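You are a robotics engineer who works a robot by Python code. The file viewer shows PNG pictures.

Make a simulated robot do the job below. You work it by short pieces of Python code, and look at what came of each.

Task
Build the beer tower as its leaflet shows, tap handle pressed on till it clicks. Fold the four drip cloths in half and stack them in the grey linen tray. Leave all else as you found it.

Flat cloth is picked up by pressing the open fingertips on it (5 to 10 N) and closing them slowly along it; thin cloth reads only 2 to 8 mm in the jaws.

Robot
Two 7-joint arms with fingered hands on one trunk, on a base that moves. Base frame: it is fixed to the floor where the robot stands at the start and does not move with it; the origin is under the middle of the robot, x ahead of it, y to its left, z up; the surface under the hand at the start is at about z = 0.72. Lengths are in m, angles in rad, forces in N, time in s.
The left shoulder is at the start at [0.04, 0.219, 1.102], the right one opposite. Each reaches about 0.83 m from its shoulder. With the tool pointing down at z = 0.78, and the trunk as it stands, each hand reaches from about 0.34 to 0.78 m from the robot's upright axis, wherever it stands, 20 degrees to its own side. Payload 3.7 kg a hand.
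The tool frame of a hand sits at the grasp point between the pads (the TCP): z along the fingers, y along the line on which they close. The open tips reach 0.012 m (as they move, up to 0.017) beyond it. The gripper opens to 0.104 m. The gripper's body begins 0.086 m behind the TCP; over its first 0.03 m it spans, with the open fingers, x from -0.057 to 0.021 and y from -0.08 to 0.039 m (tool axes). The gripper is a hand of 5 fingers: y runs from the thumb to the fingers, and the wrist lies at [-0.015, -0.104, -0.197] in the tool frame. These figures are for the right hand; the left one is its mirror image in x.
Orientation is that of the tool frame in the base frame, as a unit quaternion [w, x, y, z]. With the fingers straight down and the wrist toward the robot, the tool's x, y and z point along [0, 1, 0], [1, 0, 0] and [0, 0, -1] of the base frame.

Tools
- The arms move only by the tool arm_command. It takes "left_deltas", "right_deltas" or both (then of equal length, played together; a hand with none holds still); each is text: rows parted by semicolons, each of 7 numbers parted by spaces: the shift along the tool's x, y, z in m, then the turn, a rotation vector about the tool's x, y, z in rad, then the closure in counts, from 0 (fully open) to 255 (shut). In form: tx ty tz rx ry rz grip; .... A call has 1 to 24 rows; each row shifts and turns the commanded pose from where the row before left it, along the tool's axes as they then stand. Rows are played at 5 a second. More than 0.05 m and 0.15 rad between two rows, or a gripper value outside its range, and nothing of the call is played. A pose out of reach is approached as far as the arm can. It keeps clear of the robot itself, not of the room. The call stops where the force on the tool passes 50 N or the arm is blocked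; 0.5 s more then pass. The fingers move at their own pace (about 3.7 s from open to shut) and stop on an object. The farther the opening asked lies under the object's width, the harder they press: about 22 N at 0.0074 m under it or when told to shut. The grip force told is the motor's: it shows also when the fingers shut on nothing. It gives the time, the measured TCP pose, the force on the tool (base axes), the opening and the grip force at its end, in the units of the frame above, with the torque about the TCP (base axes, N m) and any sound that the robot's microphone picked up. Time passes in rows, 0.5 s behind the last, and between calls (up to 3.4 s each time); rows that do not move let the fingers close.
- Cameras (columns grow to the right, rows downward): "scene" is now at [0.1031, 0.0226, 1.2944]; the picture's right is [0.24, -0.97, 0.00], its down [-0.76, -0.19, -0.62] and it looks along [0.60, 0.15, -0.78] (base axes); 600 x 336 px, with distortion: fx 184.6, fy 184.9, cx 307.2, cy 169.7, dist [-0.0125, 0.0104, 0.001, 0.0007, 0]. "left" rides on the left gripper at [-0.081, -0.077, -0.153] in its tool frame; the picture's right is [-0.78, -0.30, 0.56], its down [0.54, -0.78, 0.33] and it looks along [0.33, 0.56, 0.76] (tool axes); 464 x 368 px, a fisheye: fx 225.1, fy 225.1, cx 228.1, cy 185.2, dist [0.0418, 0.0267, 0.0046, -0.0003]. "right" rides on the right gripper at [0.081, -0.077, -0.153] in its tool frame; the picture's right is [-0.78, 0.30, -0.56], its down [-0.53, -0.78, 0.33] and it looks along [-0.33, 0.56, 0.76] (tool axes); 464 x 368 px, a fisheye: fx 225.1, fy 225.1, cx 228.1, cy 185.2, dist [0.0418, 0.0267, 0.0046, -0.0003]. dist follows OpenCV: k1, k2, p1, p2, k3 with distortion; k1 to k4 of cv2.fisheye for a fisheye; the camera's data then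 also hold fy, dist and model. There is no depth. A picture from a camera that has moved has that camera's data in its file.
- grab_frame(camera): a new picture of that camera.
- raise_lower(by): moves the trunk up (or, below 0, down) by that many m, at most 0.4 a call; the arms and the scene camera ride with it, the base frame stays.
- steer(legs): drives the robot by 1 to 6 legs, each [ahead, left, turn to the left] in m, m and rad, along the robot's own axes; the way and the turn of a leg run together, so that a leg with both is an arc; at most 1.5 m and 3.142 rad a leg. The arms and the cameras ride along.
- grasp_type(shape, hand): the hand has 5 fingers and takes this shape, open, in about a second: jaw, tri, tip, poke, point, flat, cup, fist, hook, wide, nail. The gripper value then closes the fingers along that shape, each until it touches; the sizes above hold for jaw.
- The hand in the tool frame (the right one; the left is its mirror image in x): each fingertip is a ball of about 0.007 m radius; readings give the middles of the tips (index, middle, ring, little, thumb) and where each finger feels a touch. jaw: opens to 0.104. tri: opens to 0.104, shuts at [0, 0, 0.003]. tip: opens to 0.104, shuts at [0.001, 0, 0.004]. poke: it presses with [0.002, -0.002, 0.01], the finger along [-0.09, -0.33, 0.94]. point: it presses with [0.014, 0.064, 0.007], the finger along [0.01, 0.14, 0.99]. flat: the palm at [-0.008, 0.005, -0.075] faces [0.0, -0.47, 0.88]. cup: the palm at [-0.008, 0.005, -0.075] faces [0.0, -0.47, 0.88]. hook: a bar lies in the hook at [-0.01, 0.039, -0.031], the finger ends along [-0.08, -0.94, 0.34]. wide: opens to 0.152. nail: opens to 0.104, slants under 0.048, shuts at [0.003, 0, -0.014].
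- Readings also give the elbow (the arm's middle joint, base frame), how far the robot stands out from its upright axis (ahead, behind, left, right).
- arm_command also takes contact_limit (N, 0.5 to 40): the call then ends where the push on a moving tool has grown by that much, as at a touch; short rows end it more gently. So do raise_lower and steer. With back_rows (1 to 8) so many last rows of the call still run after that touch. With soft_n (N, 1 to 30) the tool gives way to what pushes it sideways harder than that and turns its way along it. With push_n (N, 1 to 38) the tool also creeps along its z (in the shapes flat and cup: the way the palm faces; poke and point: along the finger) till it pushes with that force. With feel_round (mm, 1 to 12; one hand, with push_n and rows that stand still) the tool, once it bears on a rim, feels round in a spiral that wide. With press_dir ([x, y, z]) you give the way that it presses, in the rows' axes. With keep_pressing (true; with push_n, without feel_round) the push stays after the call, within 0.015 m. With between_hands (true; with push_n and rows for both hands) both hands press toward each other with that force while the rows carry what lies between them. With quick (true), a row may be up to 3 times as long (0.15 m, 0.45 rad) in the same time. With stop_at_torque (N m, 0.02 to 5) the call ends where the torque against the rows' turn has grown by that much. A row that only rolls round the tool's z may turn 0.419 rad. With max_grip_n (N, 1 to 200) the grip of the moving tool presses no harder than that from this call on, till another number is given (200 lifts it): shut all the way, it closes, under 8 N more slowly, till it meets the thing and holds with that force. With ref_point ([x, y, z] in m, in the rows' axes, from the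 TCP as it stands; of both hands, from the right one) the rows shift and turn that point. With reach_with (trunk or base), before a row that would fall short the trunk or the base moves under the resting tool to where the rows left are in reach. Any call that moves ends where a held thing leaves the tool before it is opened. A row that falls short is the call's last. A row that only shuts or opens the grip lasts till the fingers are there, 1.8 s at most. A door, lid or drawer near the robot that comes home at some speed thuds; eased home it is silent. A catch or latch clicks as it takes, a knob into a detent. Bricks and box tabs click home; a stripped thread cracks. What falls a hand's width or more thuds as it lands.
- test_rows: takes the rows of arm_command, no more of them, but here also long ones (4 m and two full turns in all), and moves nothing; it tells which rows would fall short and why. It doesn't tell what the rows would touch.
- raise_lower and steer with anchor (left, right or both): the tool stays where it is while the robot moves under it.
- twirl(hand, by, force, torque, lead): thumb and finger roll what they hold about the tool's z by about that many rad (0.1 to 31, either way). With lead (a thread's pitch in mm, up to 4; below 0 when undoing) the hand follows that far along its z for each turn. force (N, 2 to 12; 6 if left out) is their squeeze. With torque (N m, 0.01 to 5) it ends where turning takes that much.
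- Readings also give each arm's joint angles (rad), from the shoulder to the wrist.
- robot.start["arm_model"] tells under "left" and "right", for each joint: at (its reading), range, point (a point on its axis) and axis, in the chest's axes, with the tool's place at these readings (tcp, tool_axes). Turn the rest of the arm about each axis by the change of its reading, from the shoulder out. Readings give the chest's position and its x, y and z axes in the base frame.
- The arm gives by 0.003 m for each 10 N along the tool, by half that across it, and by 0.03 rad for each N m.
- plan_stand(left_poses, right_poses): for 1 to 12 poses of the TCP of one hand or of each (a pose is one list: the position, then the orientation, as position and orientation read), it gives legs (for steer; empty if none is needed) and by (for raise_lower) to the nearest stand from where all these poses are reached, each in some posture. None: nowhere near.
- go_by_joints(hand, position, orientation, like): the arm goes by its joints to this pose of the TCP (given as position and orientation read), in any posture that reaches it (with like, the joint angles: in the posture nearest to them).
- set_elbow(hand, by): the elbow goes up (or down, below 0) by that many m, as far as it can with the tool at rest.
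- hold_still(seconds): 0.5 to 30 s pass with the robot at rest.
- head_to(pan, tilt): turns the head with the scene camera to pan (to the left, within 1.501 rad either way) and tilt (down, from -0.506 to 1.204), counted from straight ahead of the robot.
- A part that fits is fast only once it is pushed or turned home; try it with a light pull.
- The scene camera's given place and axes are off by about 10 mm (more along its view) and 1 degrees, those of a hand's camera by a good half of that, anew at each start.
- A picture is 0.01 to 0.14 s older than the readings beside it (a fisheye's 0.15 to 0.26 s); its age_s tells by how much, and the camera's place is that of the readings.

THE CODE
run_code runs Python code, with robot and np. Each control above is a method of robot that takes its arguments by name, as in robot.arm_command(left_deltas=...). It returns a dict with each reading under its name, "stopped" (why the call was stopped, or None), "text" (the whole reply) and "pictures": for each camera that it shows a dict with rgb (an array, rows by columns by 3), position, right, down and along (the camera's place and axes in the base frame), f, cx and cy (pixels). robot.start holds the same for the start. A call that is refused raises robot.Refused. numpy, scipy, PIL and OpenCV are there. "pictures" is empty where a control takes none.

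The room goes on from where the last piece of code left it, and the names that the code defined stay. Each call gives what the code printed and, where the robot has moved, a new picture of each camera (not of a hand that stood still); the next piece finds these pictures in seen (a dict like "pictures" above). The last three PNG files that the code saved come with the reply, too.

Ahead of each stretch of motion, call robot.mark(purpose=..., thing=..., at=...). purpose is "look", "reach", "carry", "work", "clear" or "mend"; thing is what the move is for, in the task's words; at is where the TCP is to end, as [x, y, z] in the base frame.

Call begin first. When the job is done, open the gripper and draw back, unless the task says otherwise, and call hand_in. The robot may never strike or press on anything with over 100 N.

Request:
begin()

```text
The code runs in /workdir/runs/start0.
time_s: 0.0
left_position: [0.2634, 0.5105, 0.9442]
left_orientation: [0.0, 0.707, 0.707, -0.004]
left_force: [0.0, 0.0, 0.0]
left_torque: [0.0, 0.0, 0.0]
left_opening: 0.1035
left_gripper_force: 0.0
left_shape: jaw
left_fingertips: [[-0.0055, 0.0583, 0.0027], [0.0104, 0.0595, 0.004], [0.0281, 0.0605, 0.0002], [0.0428, 0.0572, -0.019], [0.0003, -0.0592, 0.0014]]
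left_joint angles: [-0.67, 0.92, 1.325, 2.133, 1.421, -1.623, -0.072]
left_elbow: [-0.066, 0.4829, 0.9601]
right_position: [0.5509, -0.1569, 0.9929]
right_orientation: [-0.003, 0.707, 0.707, -0.001]
right_force: [0.0, 0.0, 0.0]
right_torque: [0.0, 0.0, 0.0]
right_opening: 0.1037
right_gripper_force: 0.1
right_shape: jaw
right_fingertips: [[0.006, 0.0574, 0.003], [-0.0109, 0.0586, 0.0035], [-0.028, 0.0584, 0.0004], [-0.0426, 0.0568, -0.019], [0.0, -0.0577, 0.0019]]
right_joint angles: [1.021, 0.248, -0.386, 1.766, 0.403, -2.011, 0.469]
right_elbow: [0.3139, -0.2901, 0.956]
trunk travel left (down, up): [-0.339, 0.132]
robot x, y, heading: [-0.0017, -0.0007, 0.002]
stands out: [0.63, 0.38, 0.58, 0.36]
chest position: [0.0007, 0.0017, 1.1011]
chest axes: [[1.0, 0.0, -0.0006], [0.0, 1.0, -0.0016], [0.0006, 0.0016, 1.0]]
head pan, tilt: [0.246, 0.901]
at 0 s; pictures: scene, right, left
```

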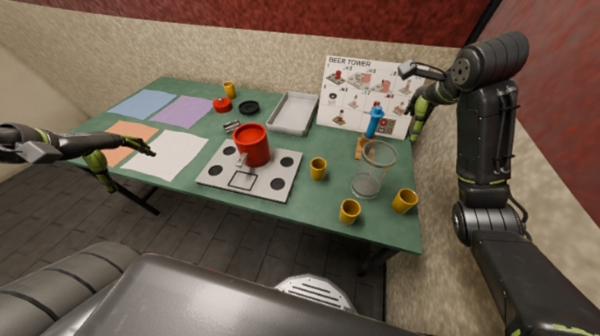

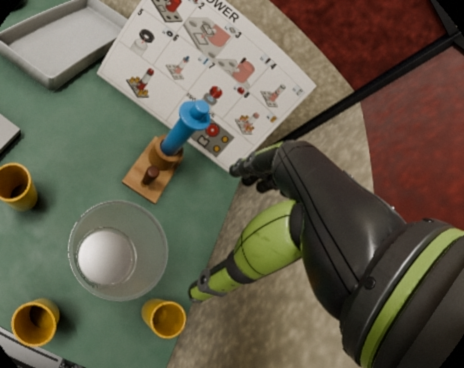

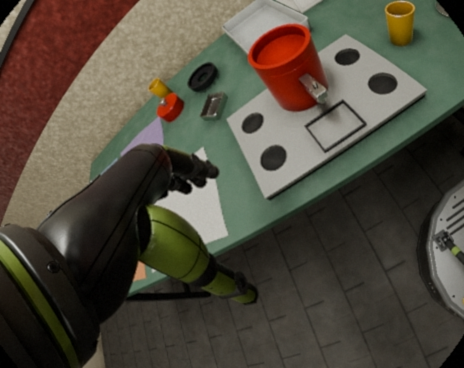

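```python
from PIL import Image
import cv2, os, json
print(robot.start.keys())
P=robot.start['pictures']
for k,v in P.items():
    print(k,{a:(b if a!='rgb' else b.shape) for a,b in v.items()})
def up(p,box=None,s=3,name='a.png'):
    im=Image.fromarray(p['rgb'] if isinstance(p,dict) else p)
    if box: im=im.crop(box)
    im=im.resize((int(im.width*s),int(im.height*s)),Image.BICUBIC)
    im.save(name); return im
up(P['scene'],(70,40,450,260),4,'a.png')
up(P['right'],(80,0,330,220),5,'b.png')
up(P['left'],(130,0,440,220),4,'c.png')
print(robot.start['arm_model'])
print([m for m in dir(robot) if not m.startswith('_')])
```

```text
dict_keys(['stopped', 'text', 'time_s', 'left_position', 'left_orientation', 'left_force', 'left_torque', 'left_opening', 'left_gripper_force', 'left_shape', 'left_fingertips', 'left_joint angles', 'left_elbow', 'right_position', 'right_orientation', 'right_force', 'right_torque', 'right_opening', 'right_gripper_force', 'right_shape', 'right_fingertips', 'right_joint angles', 'right_elbow', 'trunk travel left (down, up)', 'robot x, y, heading', 'stands out', 'chest position', 'chest axes', 'head pan, tilt', 'pictures', 'arm_model'])
scene {'position': array([0.1031, 0.0226, 1.2944]), 'right': array([ 0.2433, -0.9699,  0.0014]), 'down': array([-0.7605, -0.1917, -0.6204]), 'along': array([ 0.602 ,  0.1499, -0.7843]), 'f': 184.6, 'cx': 307.2, 'cy': 169.7, 'fy': 184.9, 'dist': array([-0.0125,  0.0104,  0.001 ,  0.0007,  0.    ]), 'model': 'radial', 'age_s': 0.022, 'rgb': (336, 600, 3)}
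right {'position': array([ 0.4741, -0.0766,  1.1453]), 'right': array([ 0.2988, -0.7782,  0.5524]), 'down': array([-0.7776, -0.5341, -0.3317]), 'along': array([ 0.5532, -0.3304, -0.7647]), 'f': 225.1, 'cx': 228.1, 'cy': 185.2, 'fy': 225.1, 'dist': array([ 0.0418,  0.0267,  0.0046, -0.0003]), 'model': 'fisheye', 'age_s': 0.215, 'rgb': (368, 464, 3)}
left {'position': array([0.1878, 0.4293, 1.0975]), 'right': array([-0.2974, -0.7785, -0.5525]), 'down': array([-0.7788,  0.5327, -0.3312]), 'along': array([ 0.5522,  0.3318, -0.7648]), 'f': 225.1, 'cx': 228.1, 'cy': 185.2, 'fy': 225.1, 'dist': array([ 0.0418,  0.0267,  0.0046, -0.0003]), 'model': 'fisheye', 'age_s': 0.206, 'rgb': (368, 464, 3)}
{'left': {'at': [-0.66933, 0.91909, 1.32523, 2.13279, 1.42087, -1.62316, -0.07243], 'range': [[-1.15192, 2.96706], [-0.40143, 2.56563], [-2.56563, 2.56563], [0.03491, 2.51327], [-2.86234, 2.86234], [-2.00713, 2.00713], [-3.00197, 3.00197]], 'point': [[0.0393, 0.1489, 0.0008], [0.0393, 0.2174, 0.001], [0.0036, 0.2932, -0.0442], [-0.0666, 0.4816, -0.1405], [0.006, 0.5082, -0.0839], [0.1586, 0.5228, 0.0432], [0.1915, 0.5227, -0.0009]], 'axis': [[0.0, -1.0, -0.0016], [0.7846, 0.001, -0.62], [0.3761, -0.7958, 0.4746], [0.6412, -0.1463, -0.7533], [-0.7664, -0.0732, -0.6382], [0.058, -0.9973, 0.0447], [-0.5987, 0.0011, 0.801]], 'slides': [False, False, False, False, False, False, False], 'tcp': [0.2623, 0.5075, -0.1545], 'tool_axes': [[-0.0001, 1.0, -0.0014], [1.0, 0.0001, -0.004], [-0.004, -0.0014, -1.0]]}, 'right': {'at': [1.02172, 0.24801, -0.38572, 1.76558, 0.4023, -2.01044, 0.46984], 'range': [[-1.15192, 2.96706], [-0.40143, 2.56563], [-2.56563, 2.56563], [0.03491, 2.51327], [-2.86234, 2.86234], [-2.00713, 2.00713], [-3.00197, 3.00197]], 'point': [[0.0393, -0.1523, 0.0004], [0.0393, -0.2209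, 0.0003], [0.1181, -0.2441, -0.0479], [0.313, -0.2912, -0.1453], [0.368, -0.2567, -0.0749], [0.4459, -0.1763, 0.0897], [0.4789, -0.176, 0.0457]], 'axis': [[0.0, -1.0, -0.0016], [-0.5214, 0.0013, -0.8533], [0.8272, -0.2446, -0.5059], [0.0021, -0.8989, 0.4382], [0.3912, 0.404, 0.8269], [0.3624, -0.8935, 0.2652], [0.599, 0.0053, -0.8007]], 'slides': [False, False, False, False, False, False, False], 'tcp': [0.5497, -0.16, -0.1078], 'tool_axes': [[0.0002, 1.0, 0.0068], [1.0, -0.0001, -0.0035], [-0.0035, 0.0068, -1.0]]}}
['Refused', 'start']
at 0 s; pictures: a.png, b.png, c.png
```

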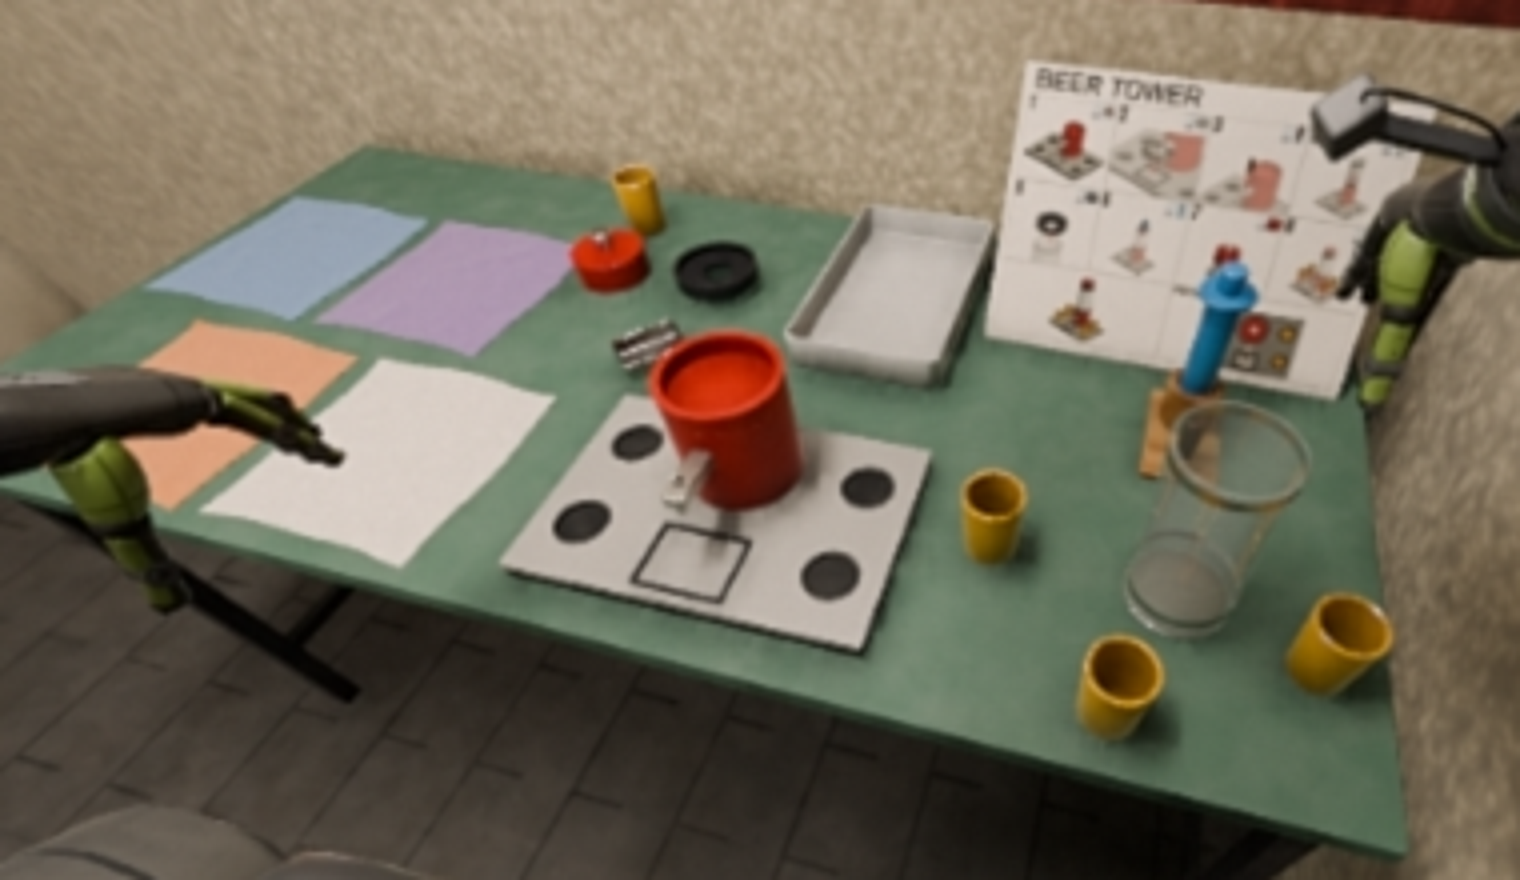

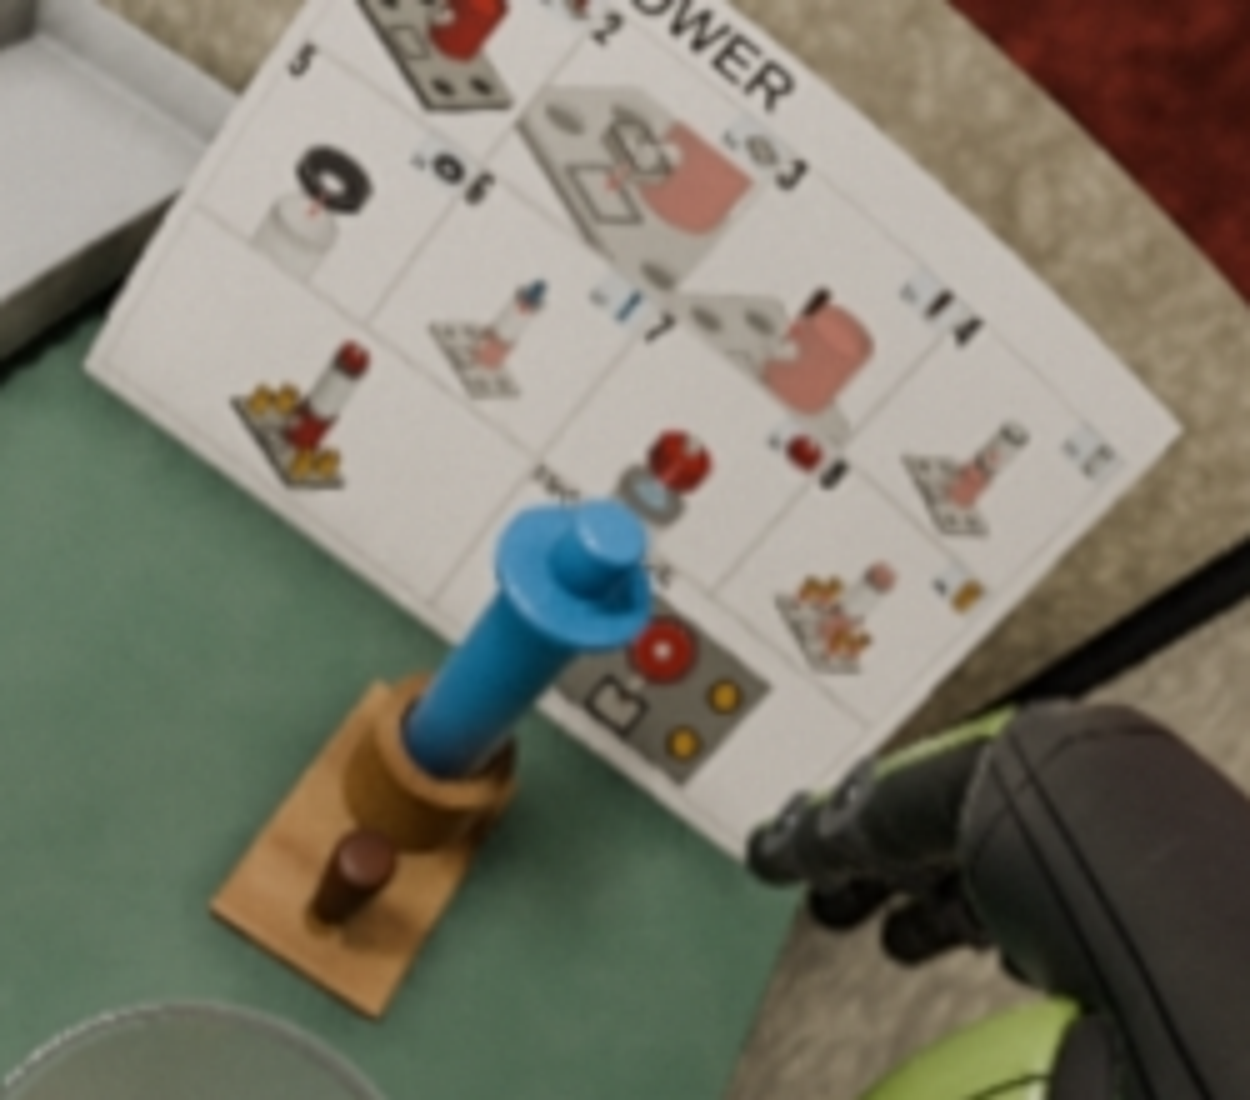

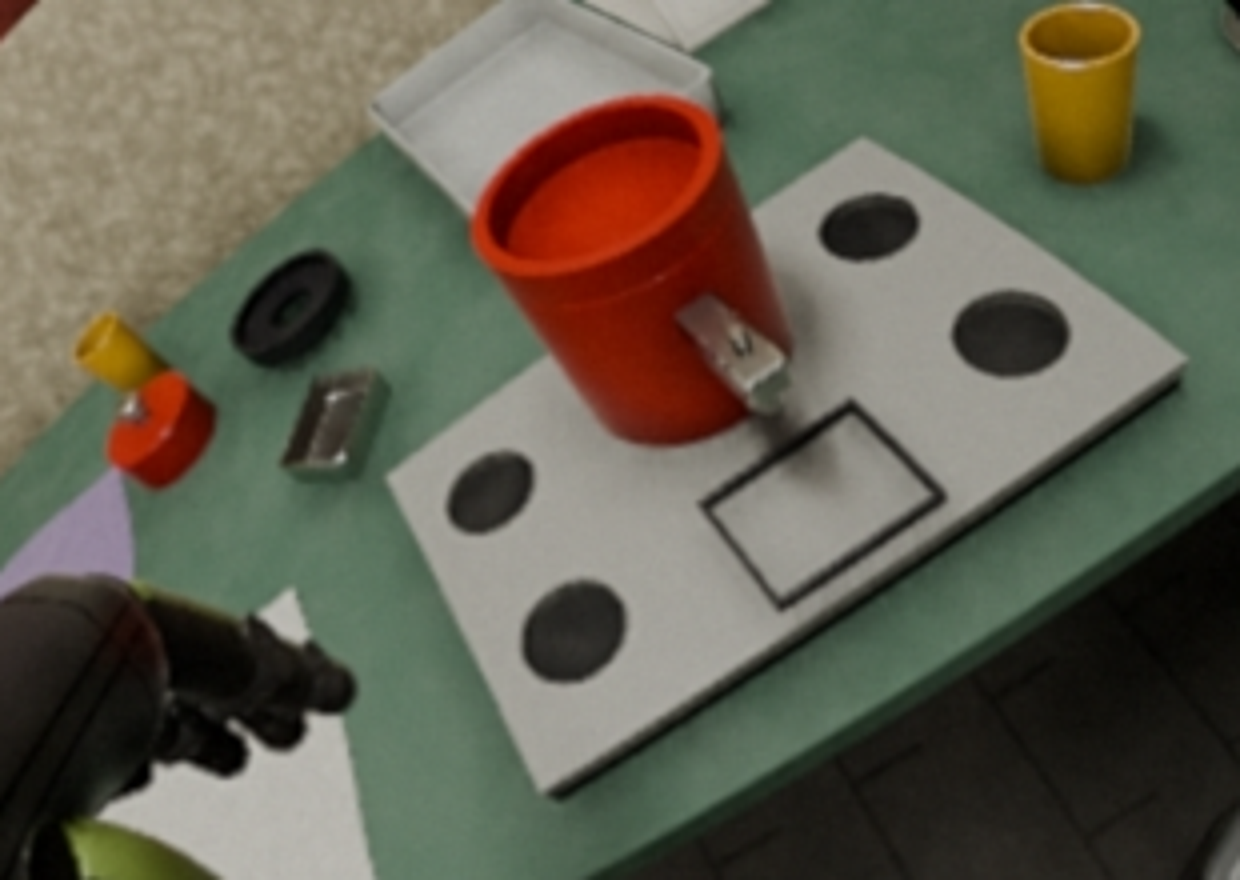

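```python
from scipy.spatial.transform import Rotation as Rot
np.set_printoptions(precision=4,suppress=True,linewidth=160)
def KK(p): return np.array([[p['f'],0,p['cx']],[0,p['fy'],p['cy']],[0,0,1.]])
def RC(p):
    M=np.array([p['right'],p['down'],p['along']]).T
    u,s,vt=np.linalg.svd(M); return u@vt
def ray(p,uv):
    uv=np.array(uv,float).reshape(-1,1,2)
    if p['model']=='fisheye':
        m=(uv[:,0]-[p['cx'],p['cy']])/[p['f'],p['fy']]
        rd=np.linalg.norm(m,axis=1); th=rd.copy(); k=p['dist']
        for i in range(20):
            f=th*(1+k[0]*th**2+k[1]*th**4+k[2]*th**6+k[3]*th**8)-rd
            df=1+3*k[0]*th**2+5*k[1]*th**4+7*k[2]*th**6+9*k[3]*th**8
            th-=f/df
        d=np.c_[m/np.maximum(rd,1e-9)[:,None]*np.sin(th)[:,None],np.cos(th)]
    else:
        n=cv2.undistortPoints(uv,KK(p),np.array(p['dist']))[:,0]
        d=np.c_[n,np.ones(len(n))]; d/=np.linalg.norm(d,axis=1)[:,None]
    return d@RC(p).T
def proj(p,X):
    X=np.array(X,float).reshape(-1,3)
    c=(X-p['position'])@RC(p)
    k=p['dist']
    if p['model']=='fisheye':
        r=np.linalg.norm(c[:,:2],axis=1); th=np.arctan2(r,c[:,2])
        rd=th*(1+k[0]*th**2+k[1]*th**4+k[2]*th**6+k[3]*th**8)
        m=c[:,:2]/np.maximum(r,1e-9)[:,None]*rd[:,None]
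    else:
        z=np.maximum(c[:,2],1e-3)
        x=c[:,0]/z;y=c[:,1]/z;r2=x*x+y*y
        g=1+k[0]*r2+k[1]*r2**2+k[4]*r2**3
        m=np.c_[x*g+2*k[2]*x*y+k[3]*(r2+2*x*x),y*g+k[2]*(r2+2*y*y)+2*k[3]*x*y]
    return m*[p['f'],p['fy']]+[p['cx'],p['cy']]
def onz(p,uv,z):
    d=ray(p,uv); t=(z-p['position'][2])/d[:,2]
    return (p['position']+d*t[:,None]).squeeze()
def tri(obs):
    A=np.zeros((3,3));b=np.zeros(3);L=[]
    for p,uv in obs:
        d=ray(p,uv)[0];M=np.eye(3)-np.outer(d,d);A+=M;b+=M@p['position'];L.append((M,p['position']))
    X=np.linalg.solve(A,b)
    return X,[round(float(np.linalg.norm(M@(X-o))),4) for M,o in L]
def plane_view(p,O,U,V,w,h,res=0.001):
    us=np.arange(0,w,res);vs=np.arange(0,h,res)
    uu,vv=np.meshgrid(us,vs)
    X=np.array(O)+uu[...,None]*np.array(U)+vv[...,None]*np.array(V)
    m=proj(p,X.reshape(-1,3)).reshape(len(vs),len(us),2).astype(np.float32)
    return cv2.remap(p['rgb'],m[...,0],m[...,1],cv2.INTER_CUBIC)
def top(p,z,x0,x1,y0,y1,res=0.001,name=None,grid=0.05):
    im=plane_view(p,[x1,y1,z],[0,-1,0],[-1,0,0],y1-y0,x1-x0,res).copy()
    if grid:
        ov=im.copy()
        for x in np.arange(np.ceil(x0/grid)*grid,x1,grid):
            v=int(round((x1-x)/res));cv2.line(ov,(0,v),(im.shape[1],v),(255,255,0),1);cv2.putText(im,'%.2f'%x,(2,v-2),0,0.45,(0,255,255),1)
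        for y in np.arange(np.ceil(y0/grid)*grid,y1,grid):
            u=int(round((y1-y)/res));cv2.line(ov,(u,0),(u,im.shape[0]),(255,255,0),1);cv2.putText(im,'%.2f'%y,(u+2,12),0,0.45,(0,255,255),1)
        im=cv2.addWeighted(im,0.75,ov,0.25,0)
    if name: Image.fromarray(im).save(name)
    return im
def avg(cam,n=6):
    fs=[robot.grab_frame(camera=cam)['pictures'][cam] for i in range(n)]
    p=dict(fs[-1]);p['rgb']=np.mean([f['rgb'].astype(float) for f in fs],0).round().astype(np.uint8);return p
S0=avg('scene');R0=avg('right');L0=avg('left')
print(np.abs(S0['rgb'].astype(int)-P['scene']['rgb']).mean())
top(S0,0.72,0.2,1.0,-0.3,1.2,0.001,'a.png')
top(R0,0.72,0.2,0.9,-0.3,0.4,0.0007,'b.png')
top(L0,0.72,0.2,0.95,-0.1,0.9,0.0008,'c.png')
```

```text
0.545218253968254
at 0 s; pictures: a.png, b.png, c.png
```

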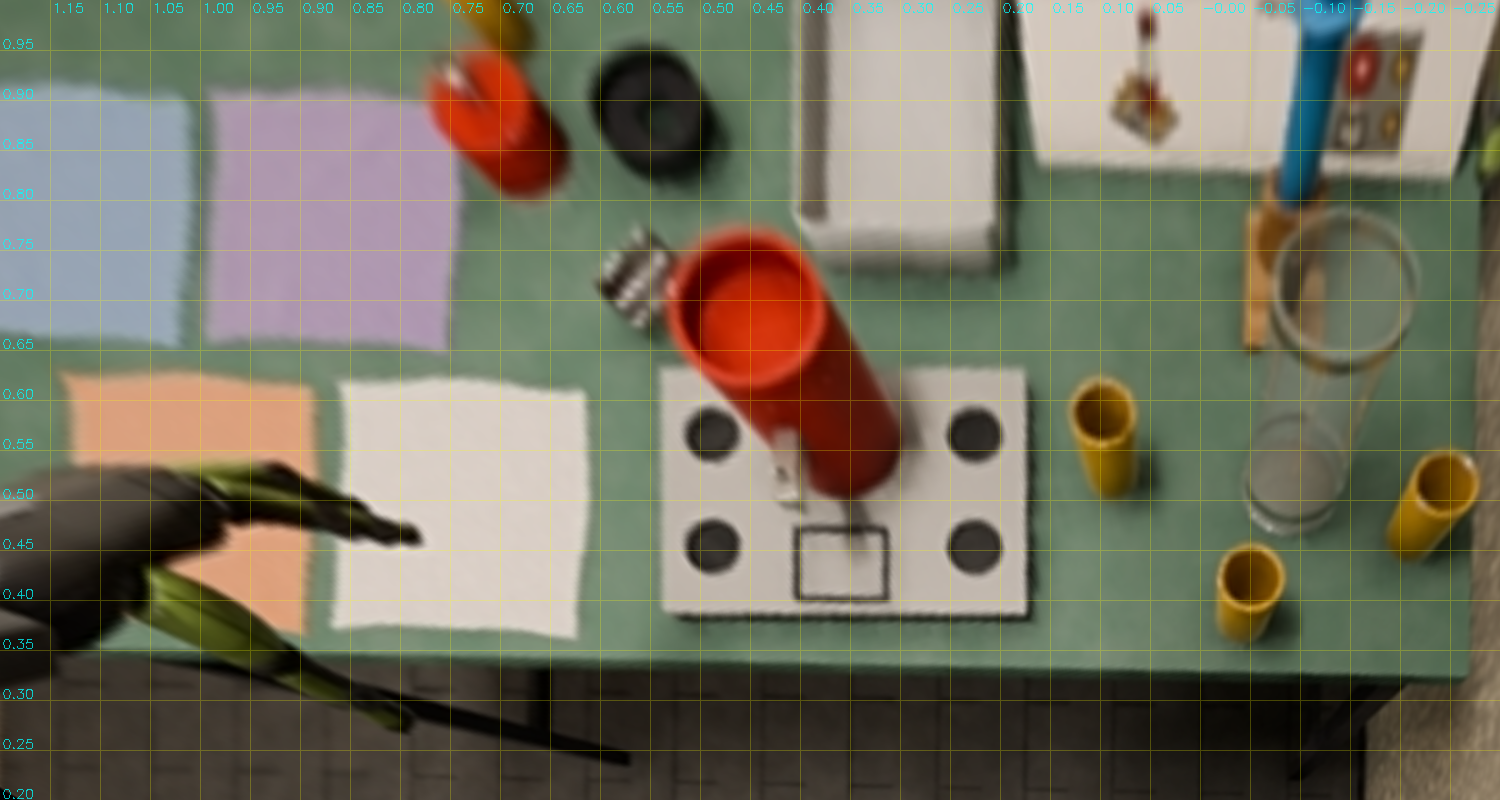

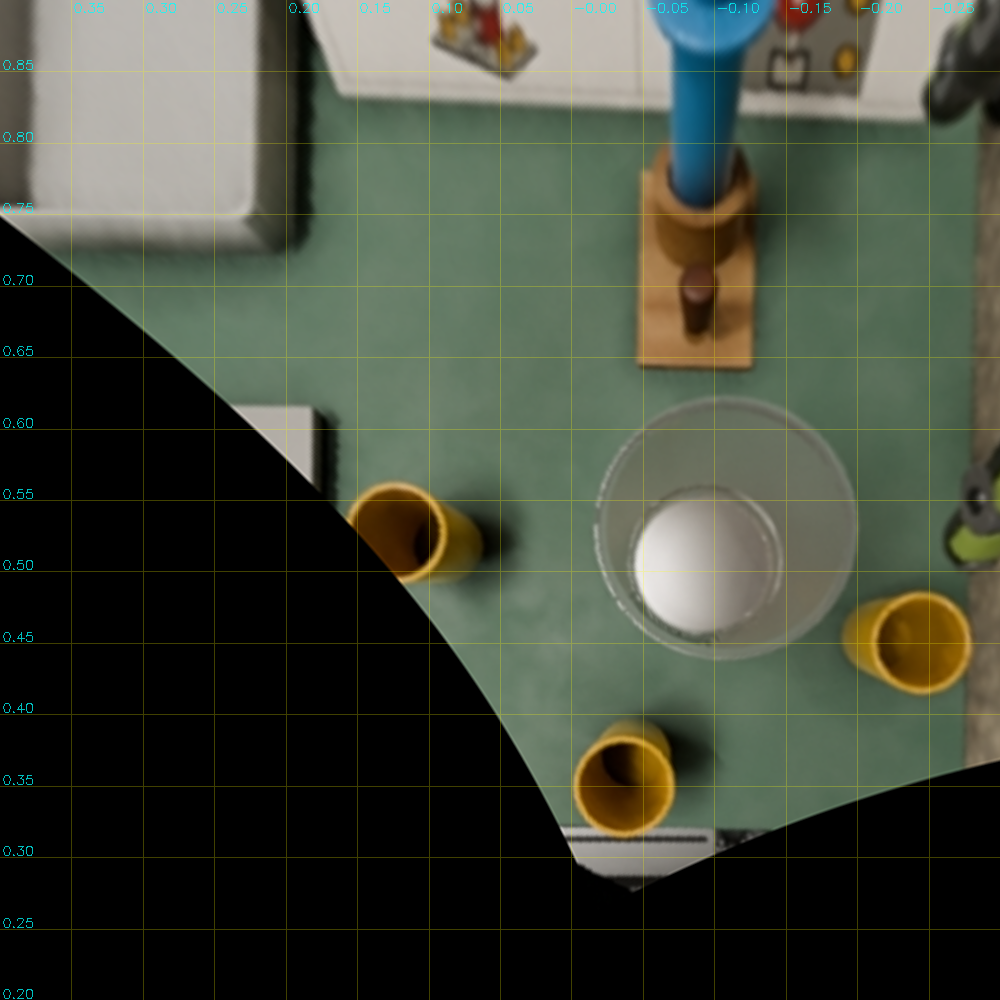

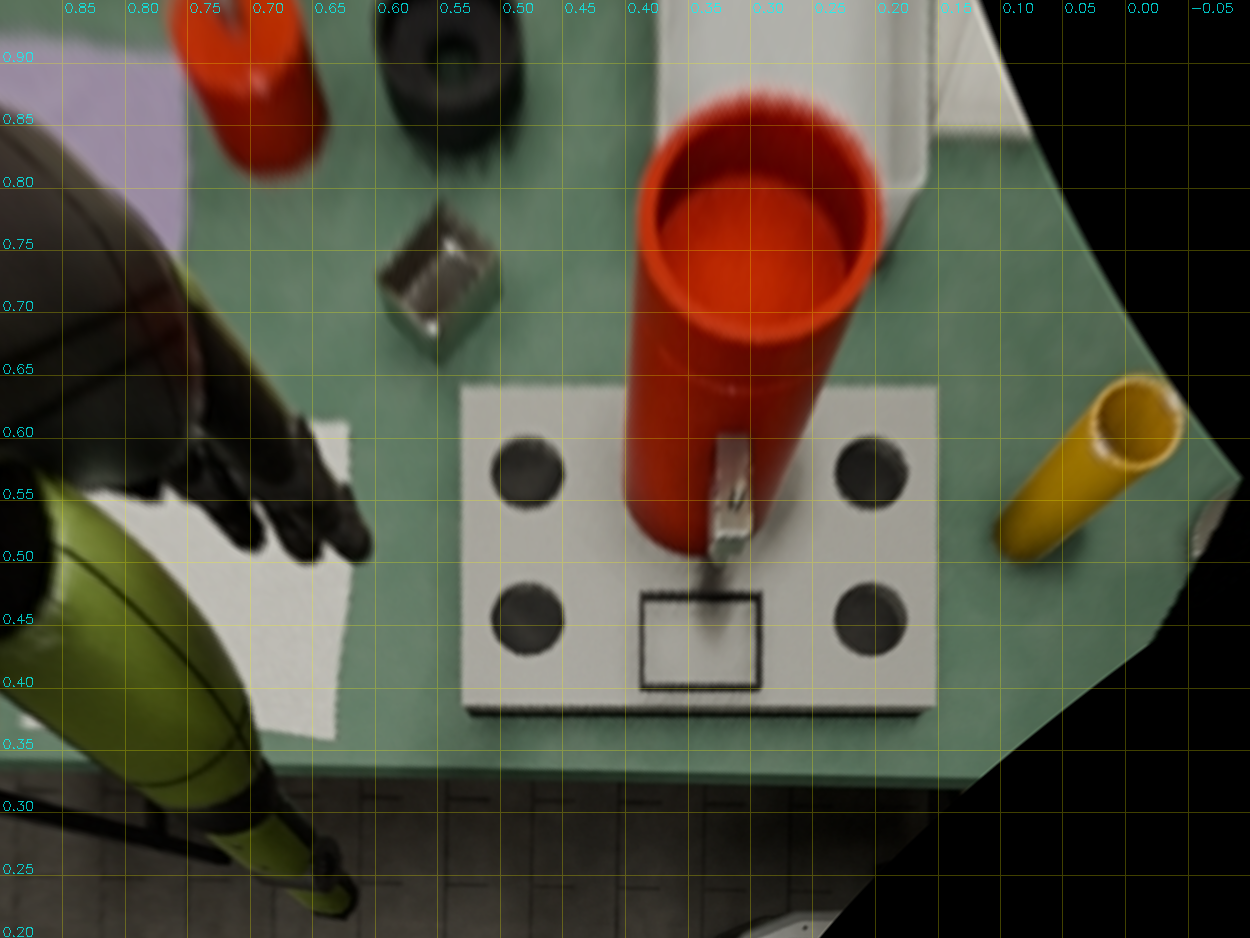

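```python
BL=onz(R0,(97,73),0.722);print(BL,tri([(S0,(317,123.5)),(R0,(97,73))]))
U=np.array([-0.03,-1,0]);U/=np.linalg.norm(U)
print(onz(S0,(404.5,139.5),.722))
# lean estimate
for lean in np.radians([0,10,20,25,30,35]):
    Vup=np.array([np.sin(lean),-0.03*np.sin(lean),np.cos(lean)]);n=np.cross(U,Vup)
    out=[]
    for p,uv in [(R0,(316.5,86)),(S0,(327.3,55.3))]:
        d=ray(p,uv)[0];t=(BL-p['position'])@n/(d@n);X=p['position']+t*d-BL;out.append((X@U,X@Vup))
    print(np.degrees(lean),np.round(out,3).tolist())
lean=np.radians(20);Vup=np.array([np.sin(lean),-0.03*np.sin(lean),np.cos(lean)])
Image.fromarray(plane_view(R0,BL-0.02*U+0.34*Vup,U,-Vup,0.46,0.36,0.0003)).save('a.png')
Image.fromarray(plane_view(S0,BL-0.02*U+0.34*Vup,U,-Vup,0.46,0.36,0.0004)).save('b.png')
```

```text
[0.8338 0.1597 0.722 ] (array([0.8259, 0.1543, 0.7305]), [0.0007, 0.0007])
[ 0.8212 -0.2553  0.722 ]
0.0 [[0.37, 0.305], [0.029, 0.308]]
10.0 [[0.388, 0.292], [0.02, 0.294]]
20.0 [[0.405, 0.289], [0.011, 0.29]]
25.0 [[0.413, 0.291], [0.007, 0.291]]
29.999999999999996 [[0.422, 0.295], [0.003, 0.294]]
35.0 [[0.431, 0.301], [-0.002, 0.3]]
at 0 s; pictures: a.png, b.png
```

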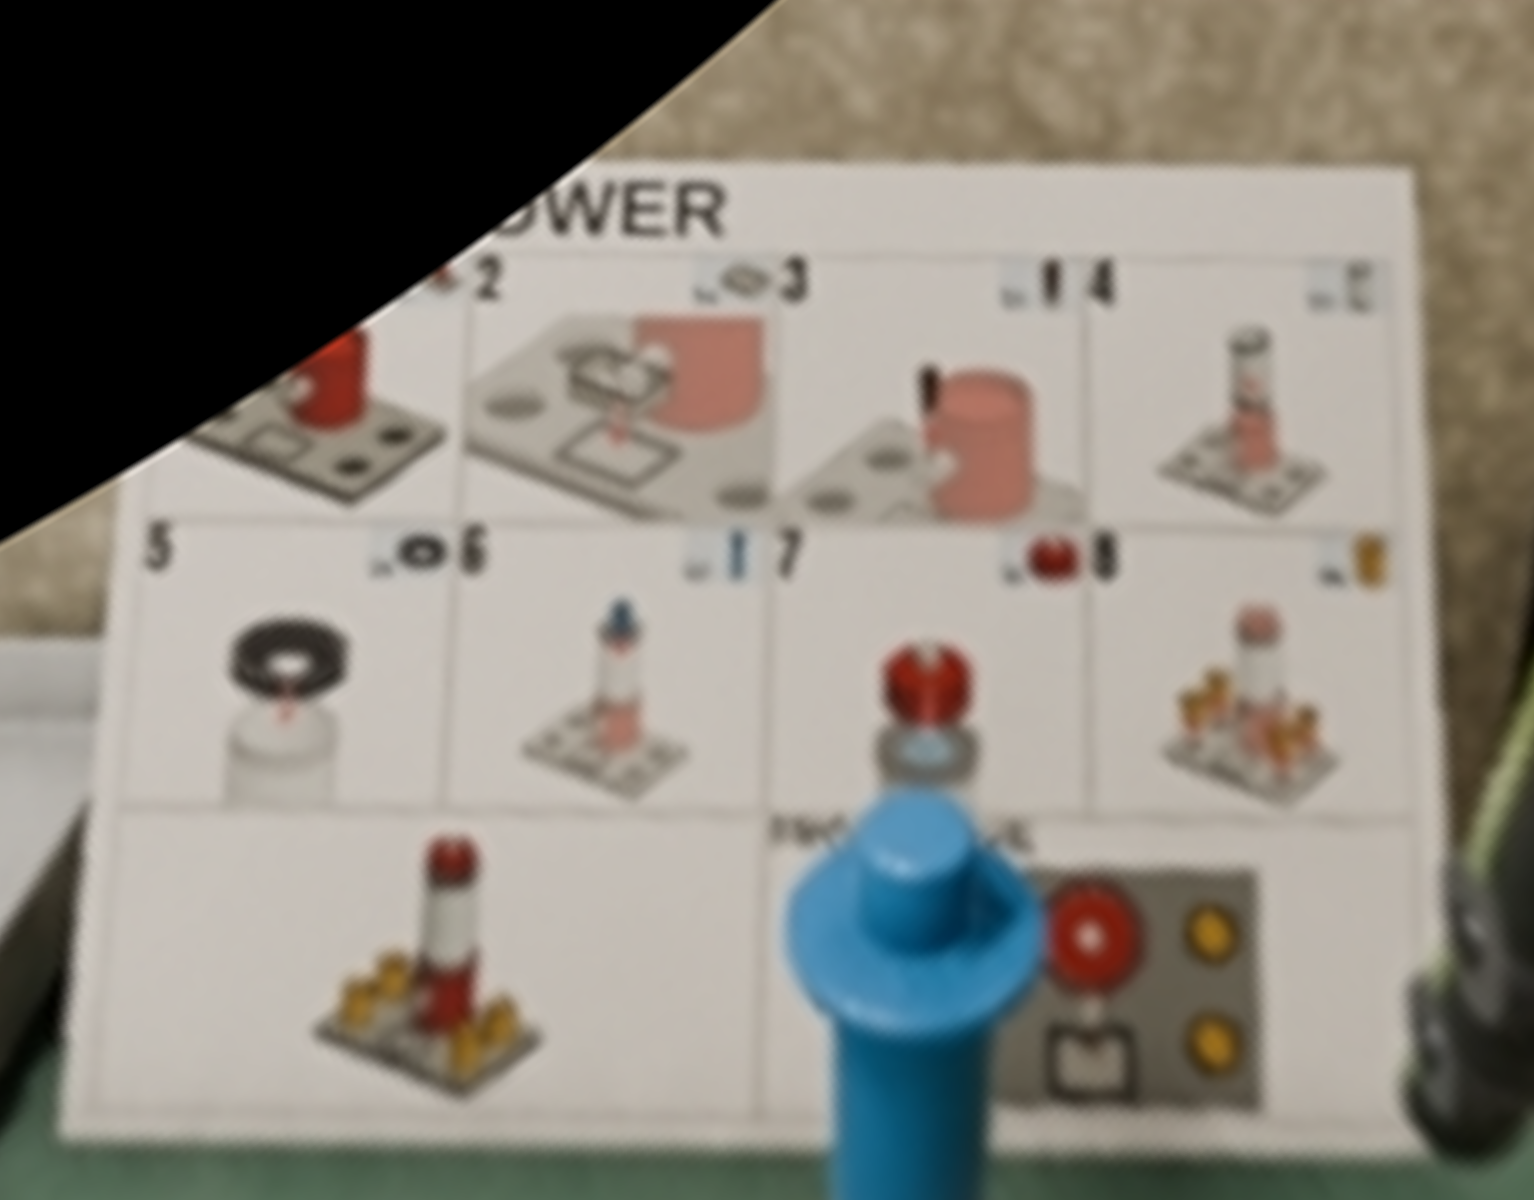

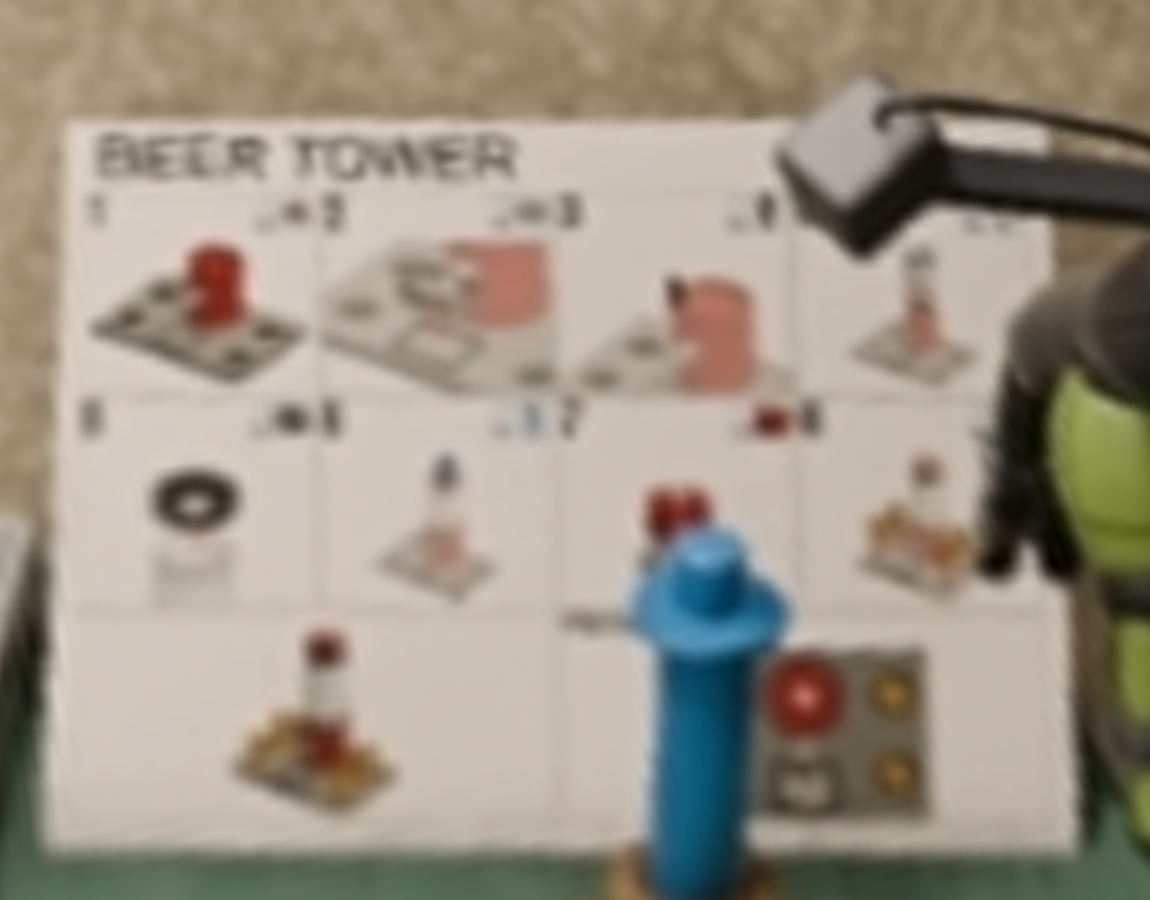

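```python
def zoom(p,box,s=6,name='a.png',pts=None,lines=None,gamma=1.0,step=10):
    x0,y0,x1,y1=box
    M=np.array([[s,0,-x0*s],[0,s,-y0*s]],float)
    src=p['rgb']
    if gamma!=1: src=(255*(src/255.)**gamma).astype(np.uint8)
    im=cv2.warpAffine(src,M,(int((x1-x0)*s),int((y1-y0)*s)),flags=cv2.INTER_CUBIC)
    for x in range(int(np.ceil(x0/step)*step),int(x1),step):
        u=int((x-x0)*s);cv2.line(im,(u,0),(u,8),(0,255,255),1);cv2.putText(im,str(x),(u-12,20),0,0.38,(0,255,255),1)
    for y in range(int(np.ceil(y0/step)*step),int(y1),step):
        v=int((y-y0)*s);cv2.line(im,(0,v),(8,v),(0,255,255),1);cv2.putText(im,str(y),(9,v+4),0,0.38,(0,255,255),1)
    if pts is not None:
        for q in np.array(pts).reshape(-1,2):
            cv2.circle(im,(int(round((q[0]-x0)*s)),int(round((q[1]-y0)*s))),2,(255,0,255),-1)
    if lines is not None:
        for L in lines:
            q=proj(p,L);q=np.round((q-[x0,y0])*s).astype(np.int32)
            cv2.polylines(im,[q.reshape(-1,1,2)],False,(0,255,255),1,cv2.LINE_AA)
    if name: Image.fromarray(im).save(name)
    return im
def circ(c,r,n=64):
    a=np.linspace(0,2*np.pi,n);return np.array(c)+r*np.c_[np.cos(a),np.sin(a),0*a]
zoom(S0,(185,70,345,210),8,'a.png');zoom(L0,(140,0,440,210),5,'b.png');zoom(S0,(300,90,430,260),7,'c.png')
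```

```text
at 0 s; pictures: a.png, b.png, c.png
```

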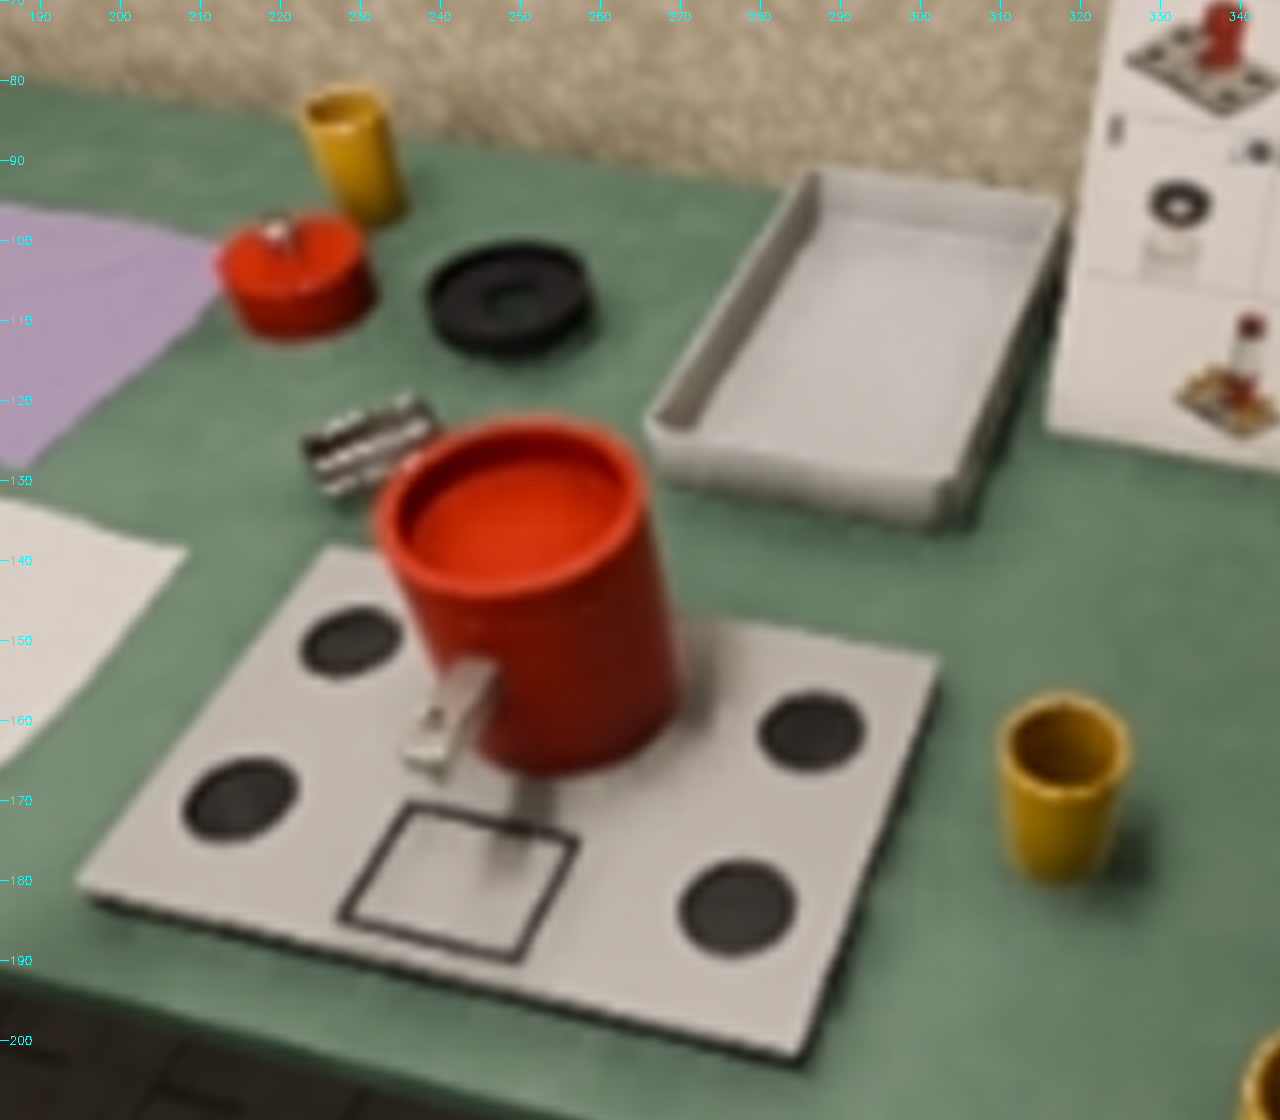

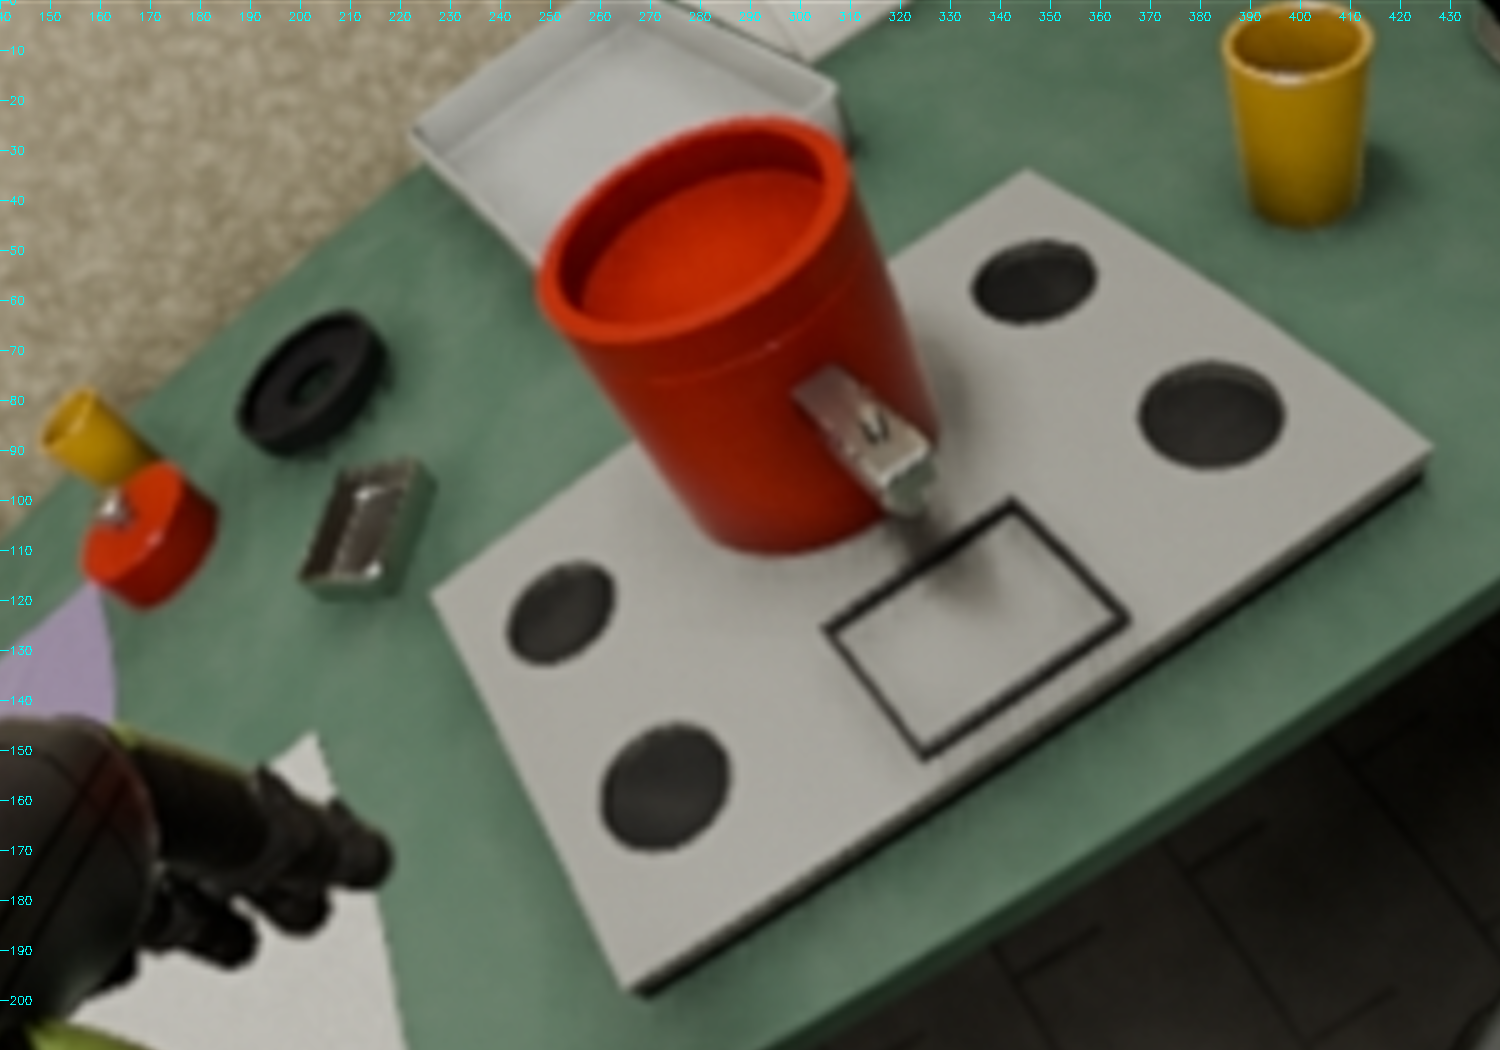

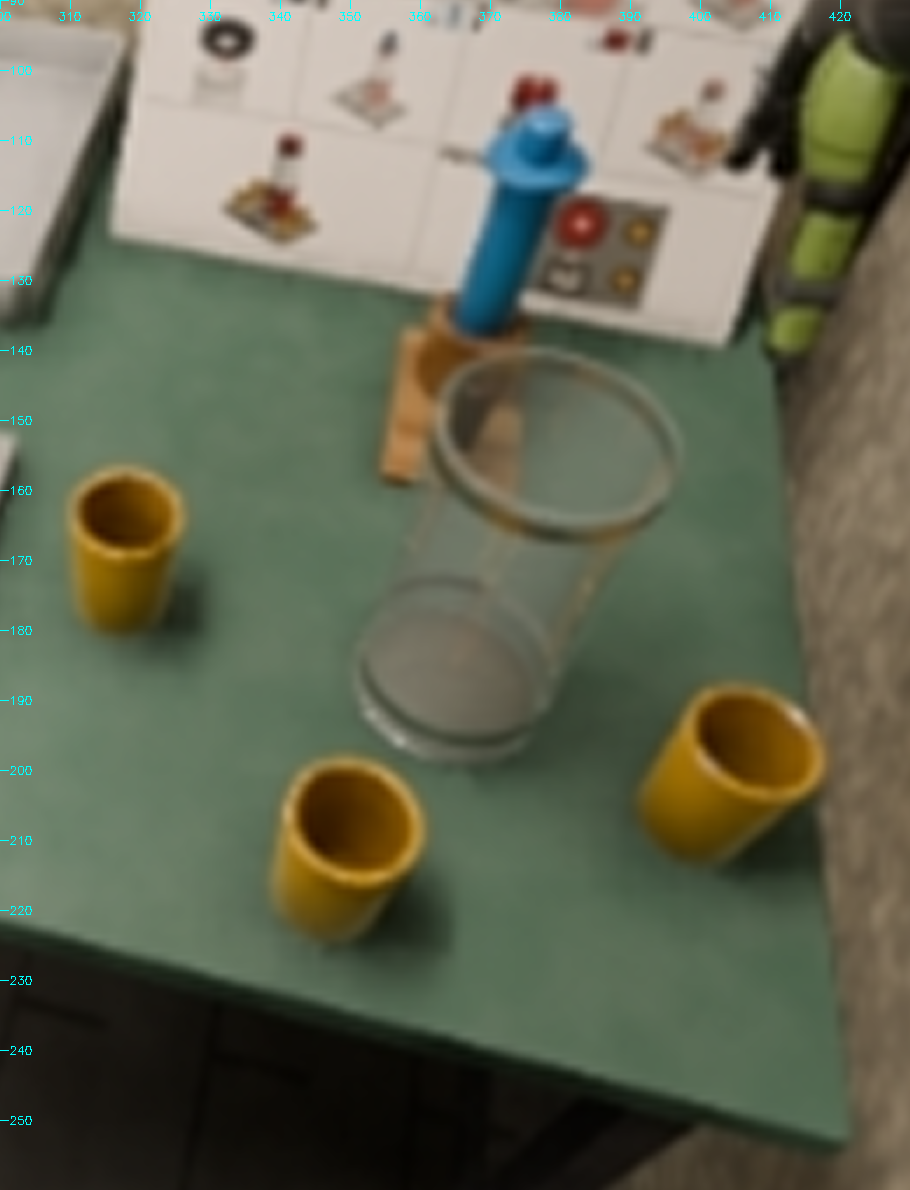

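```python
zoom(R0,(0,60,240,360),4,'a.png');zoom(S0,(60,70,220,200),8,'b.png');zoom(L0,(70,60,300,310),4,'c.png')
```

```text
at 0 s; pictures: a.png, b.png, c.png
```

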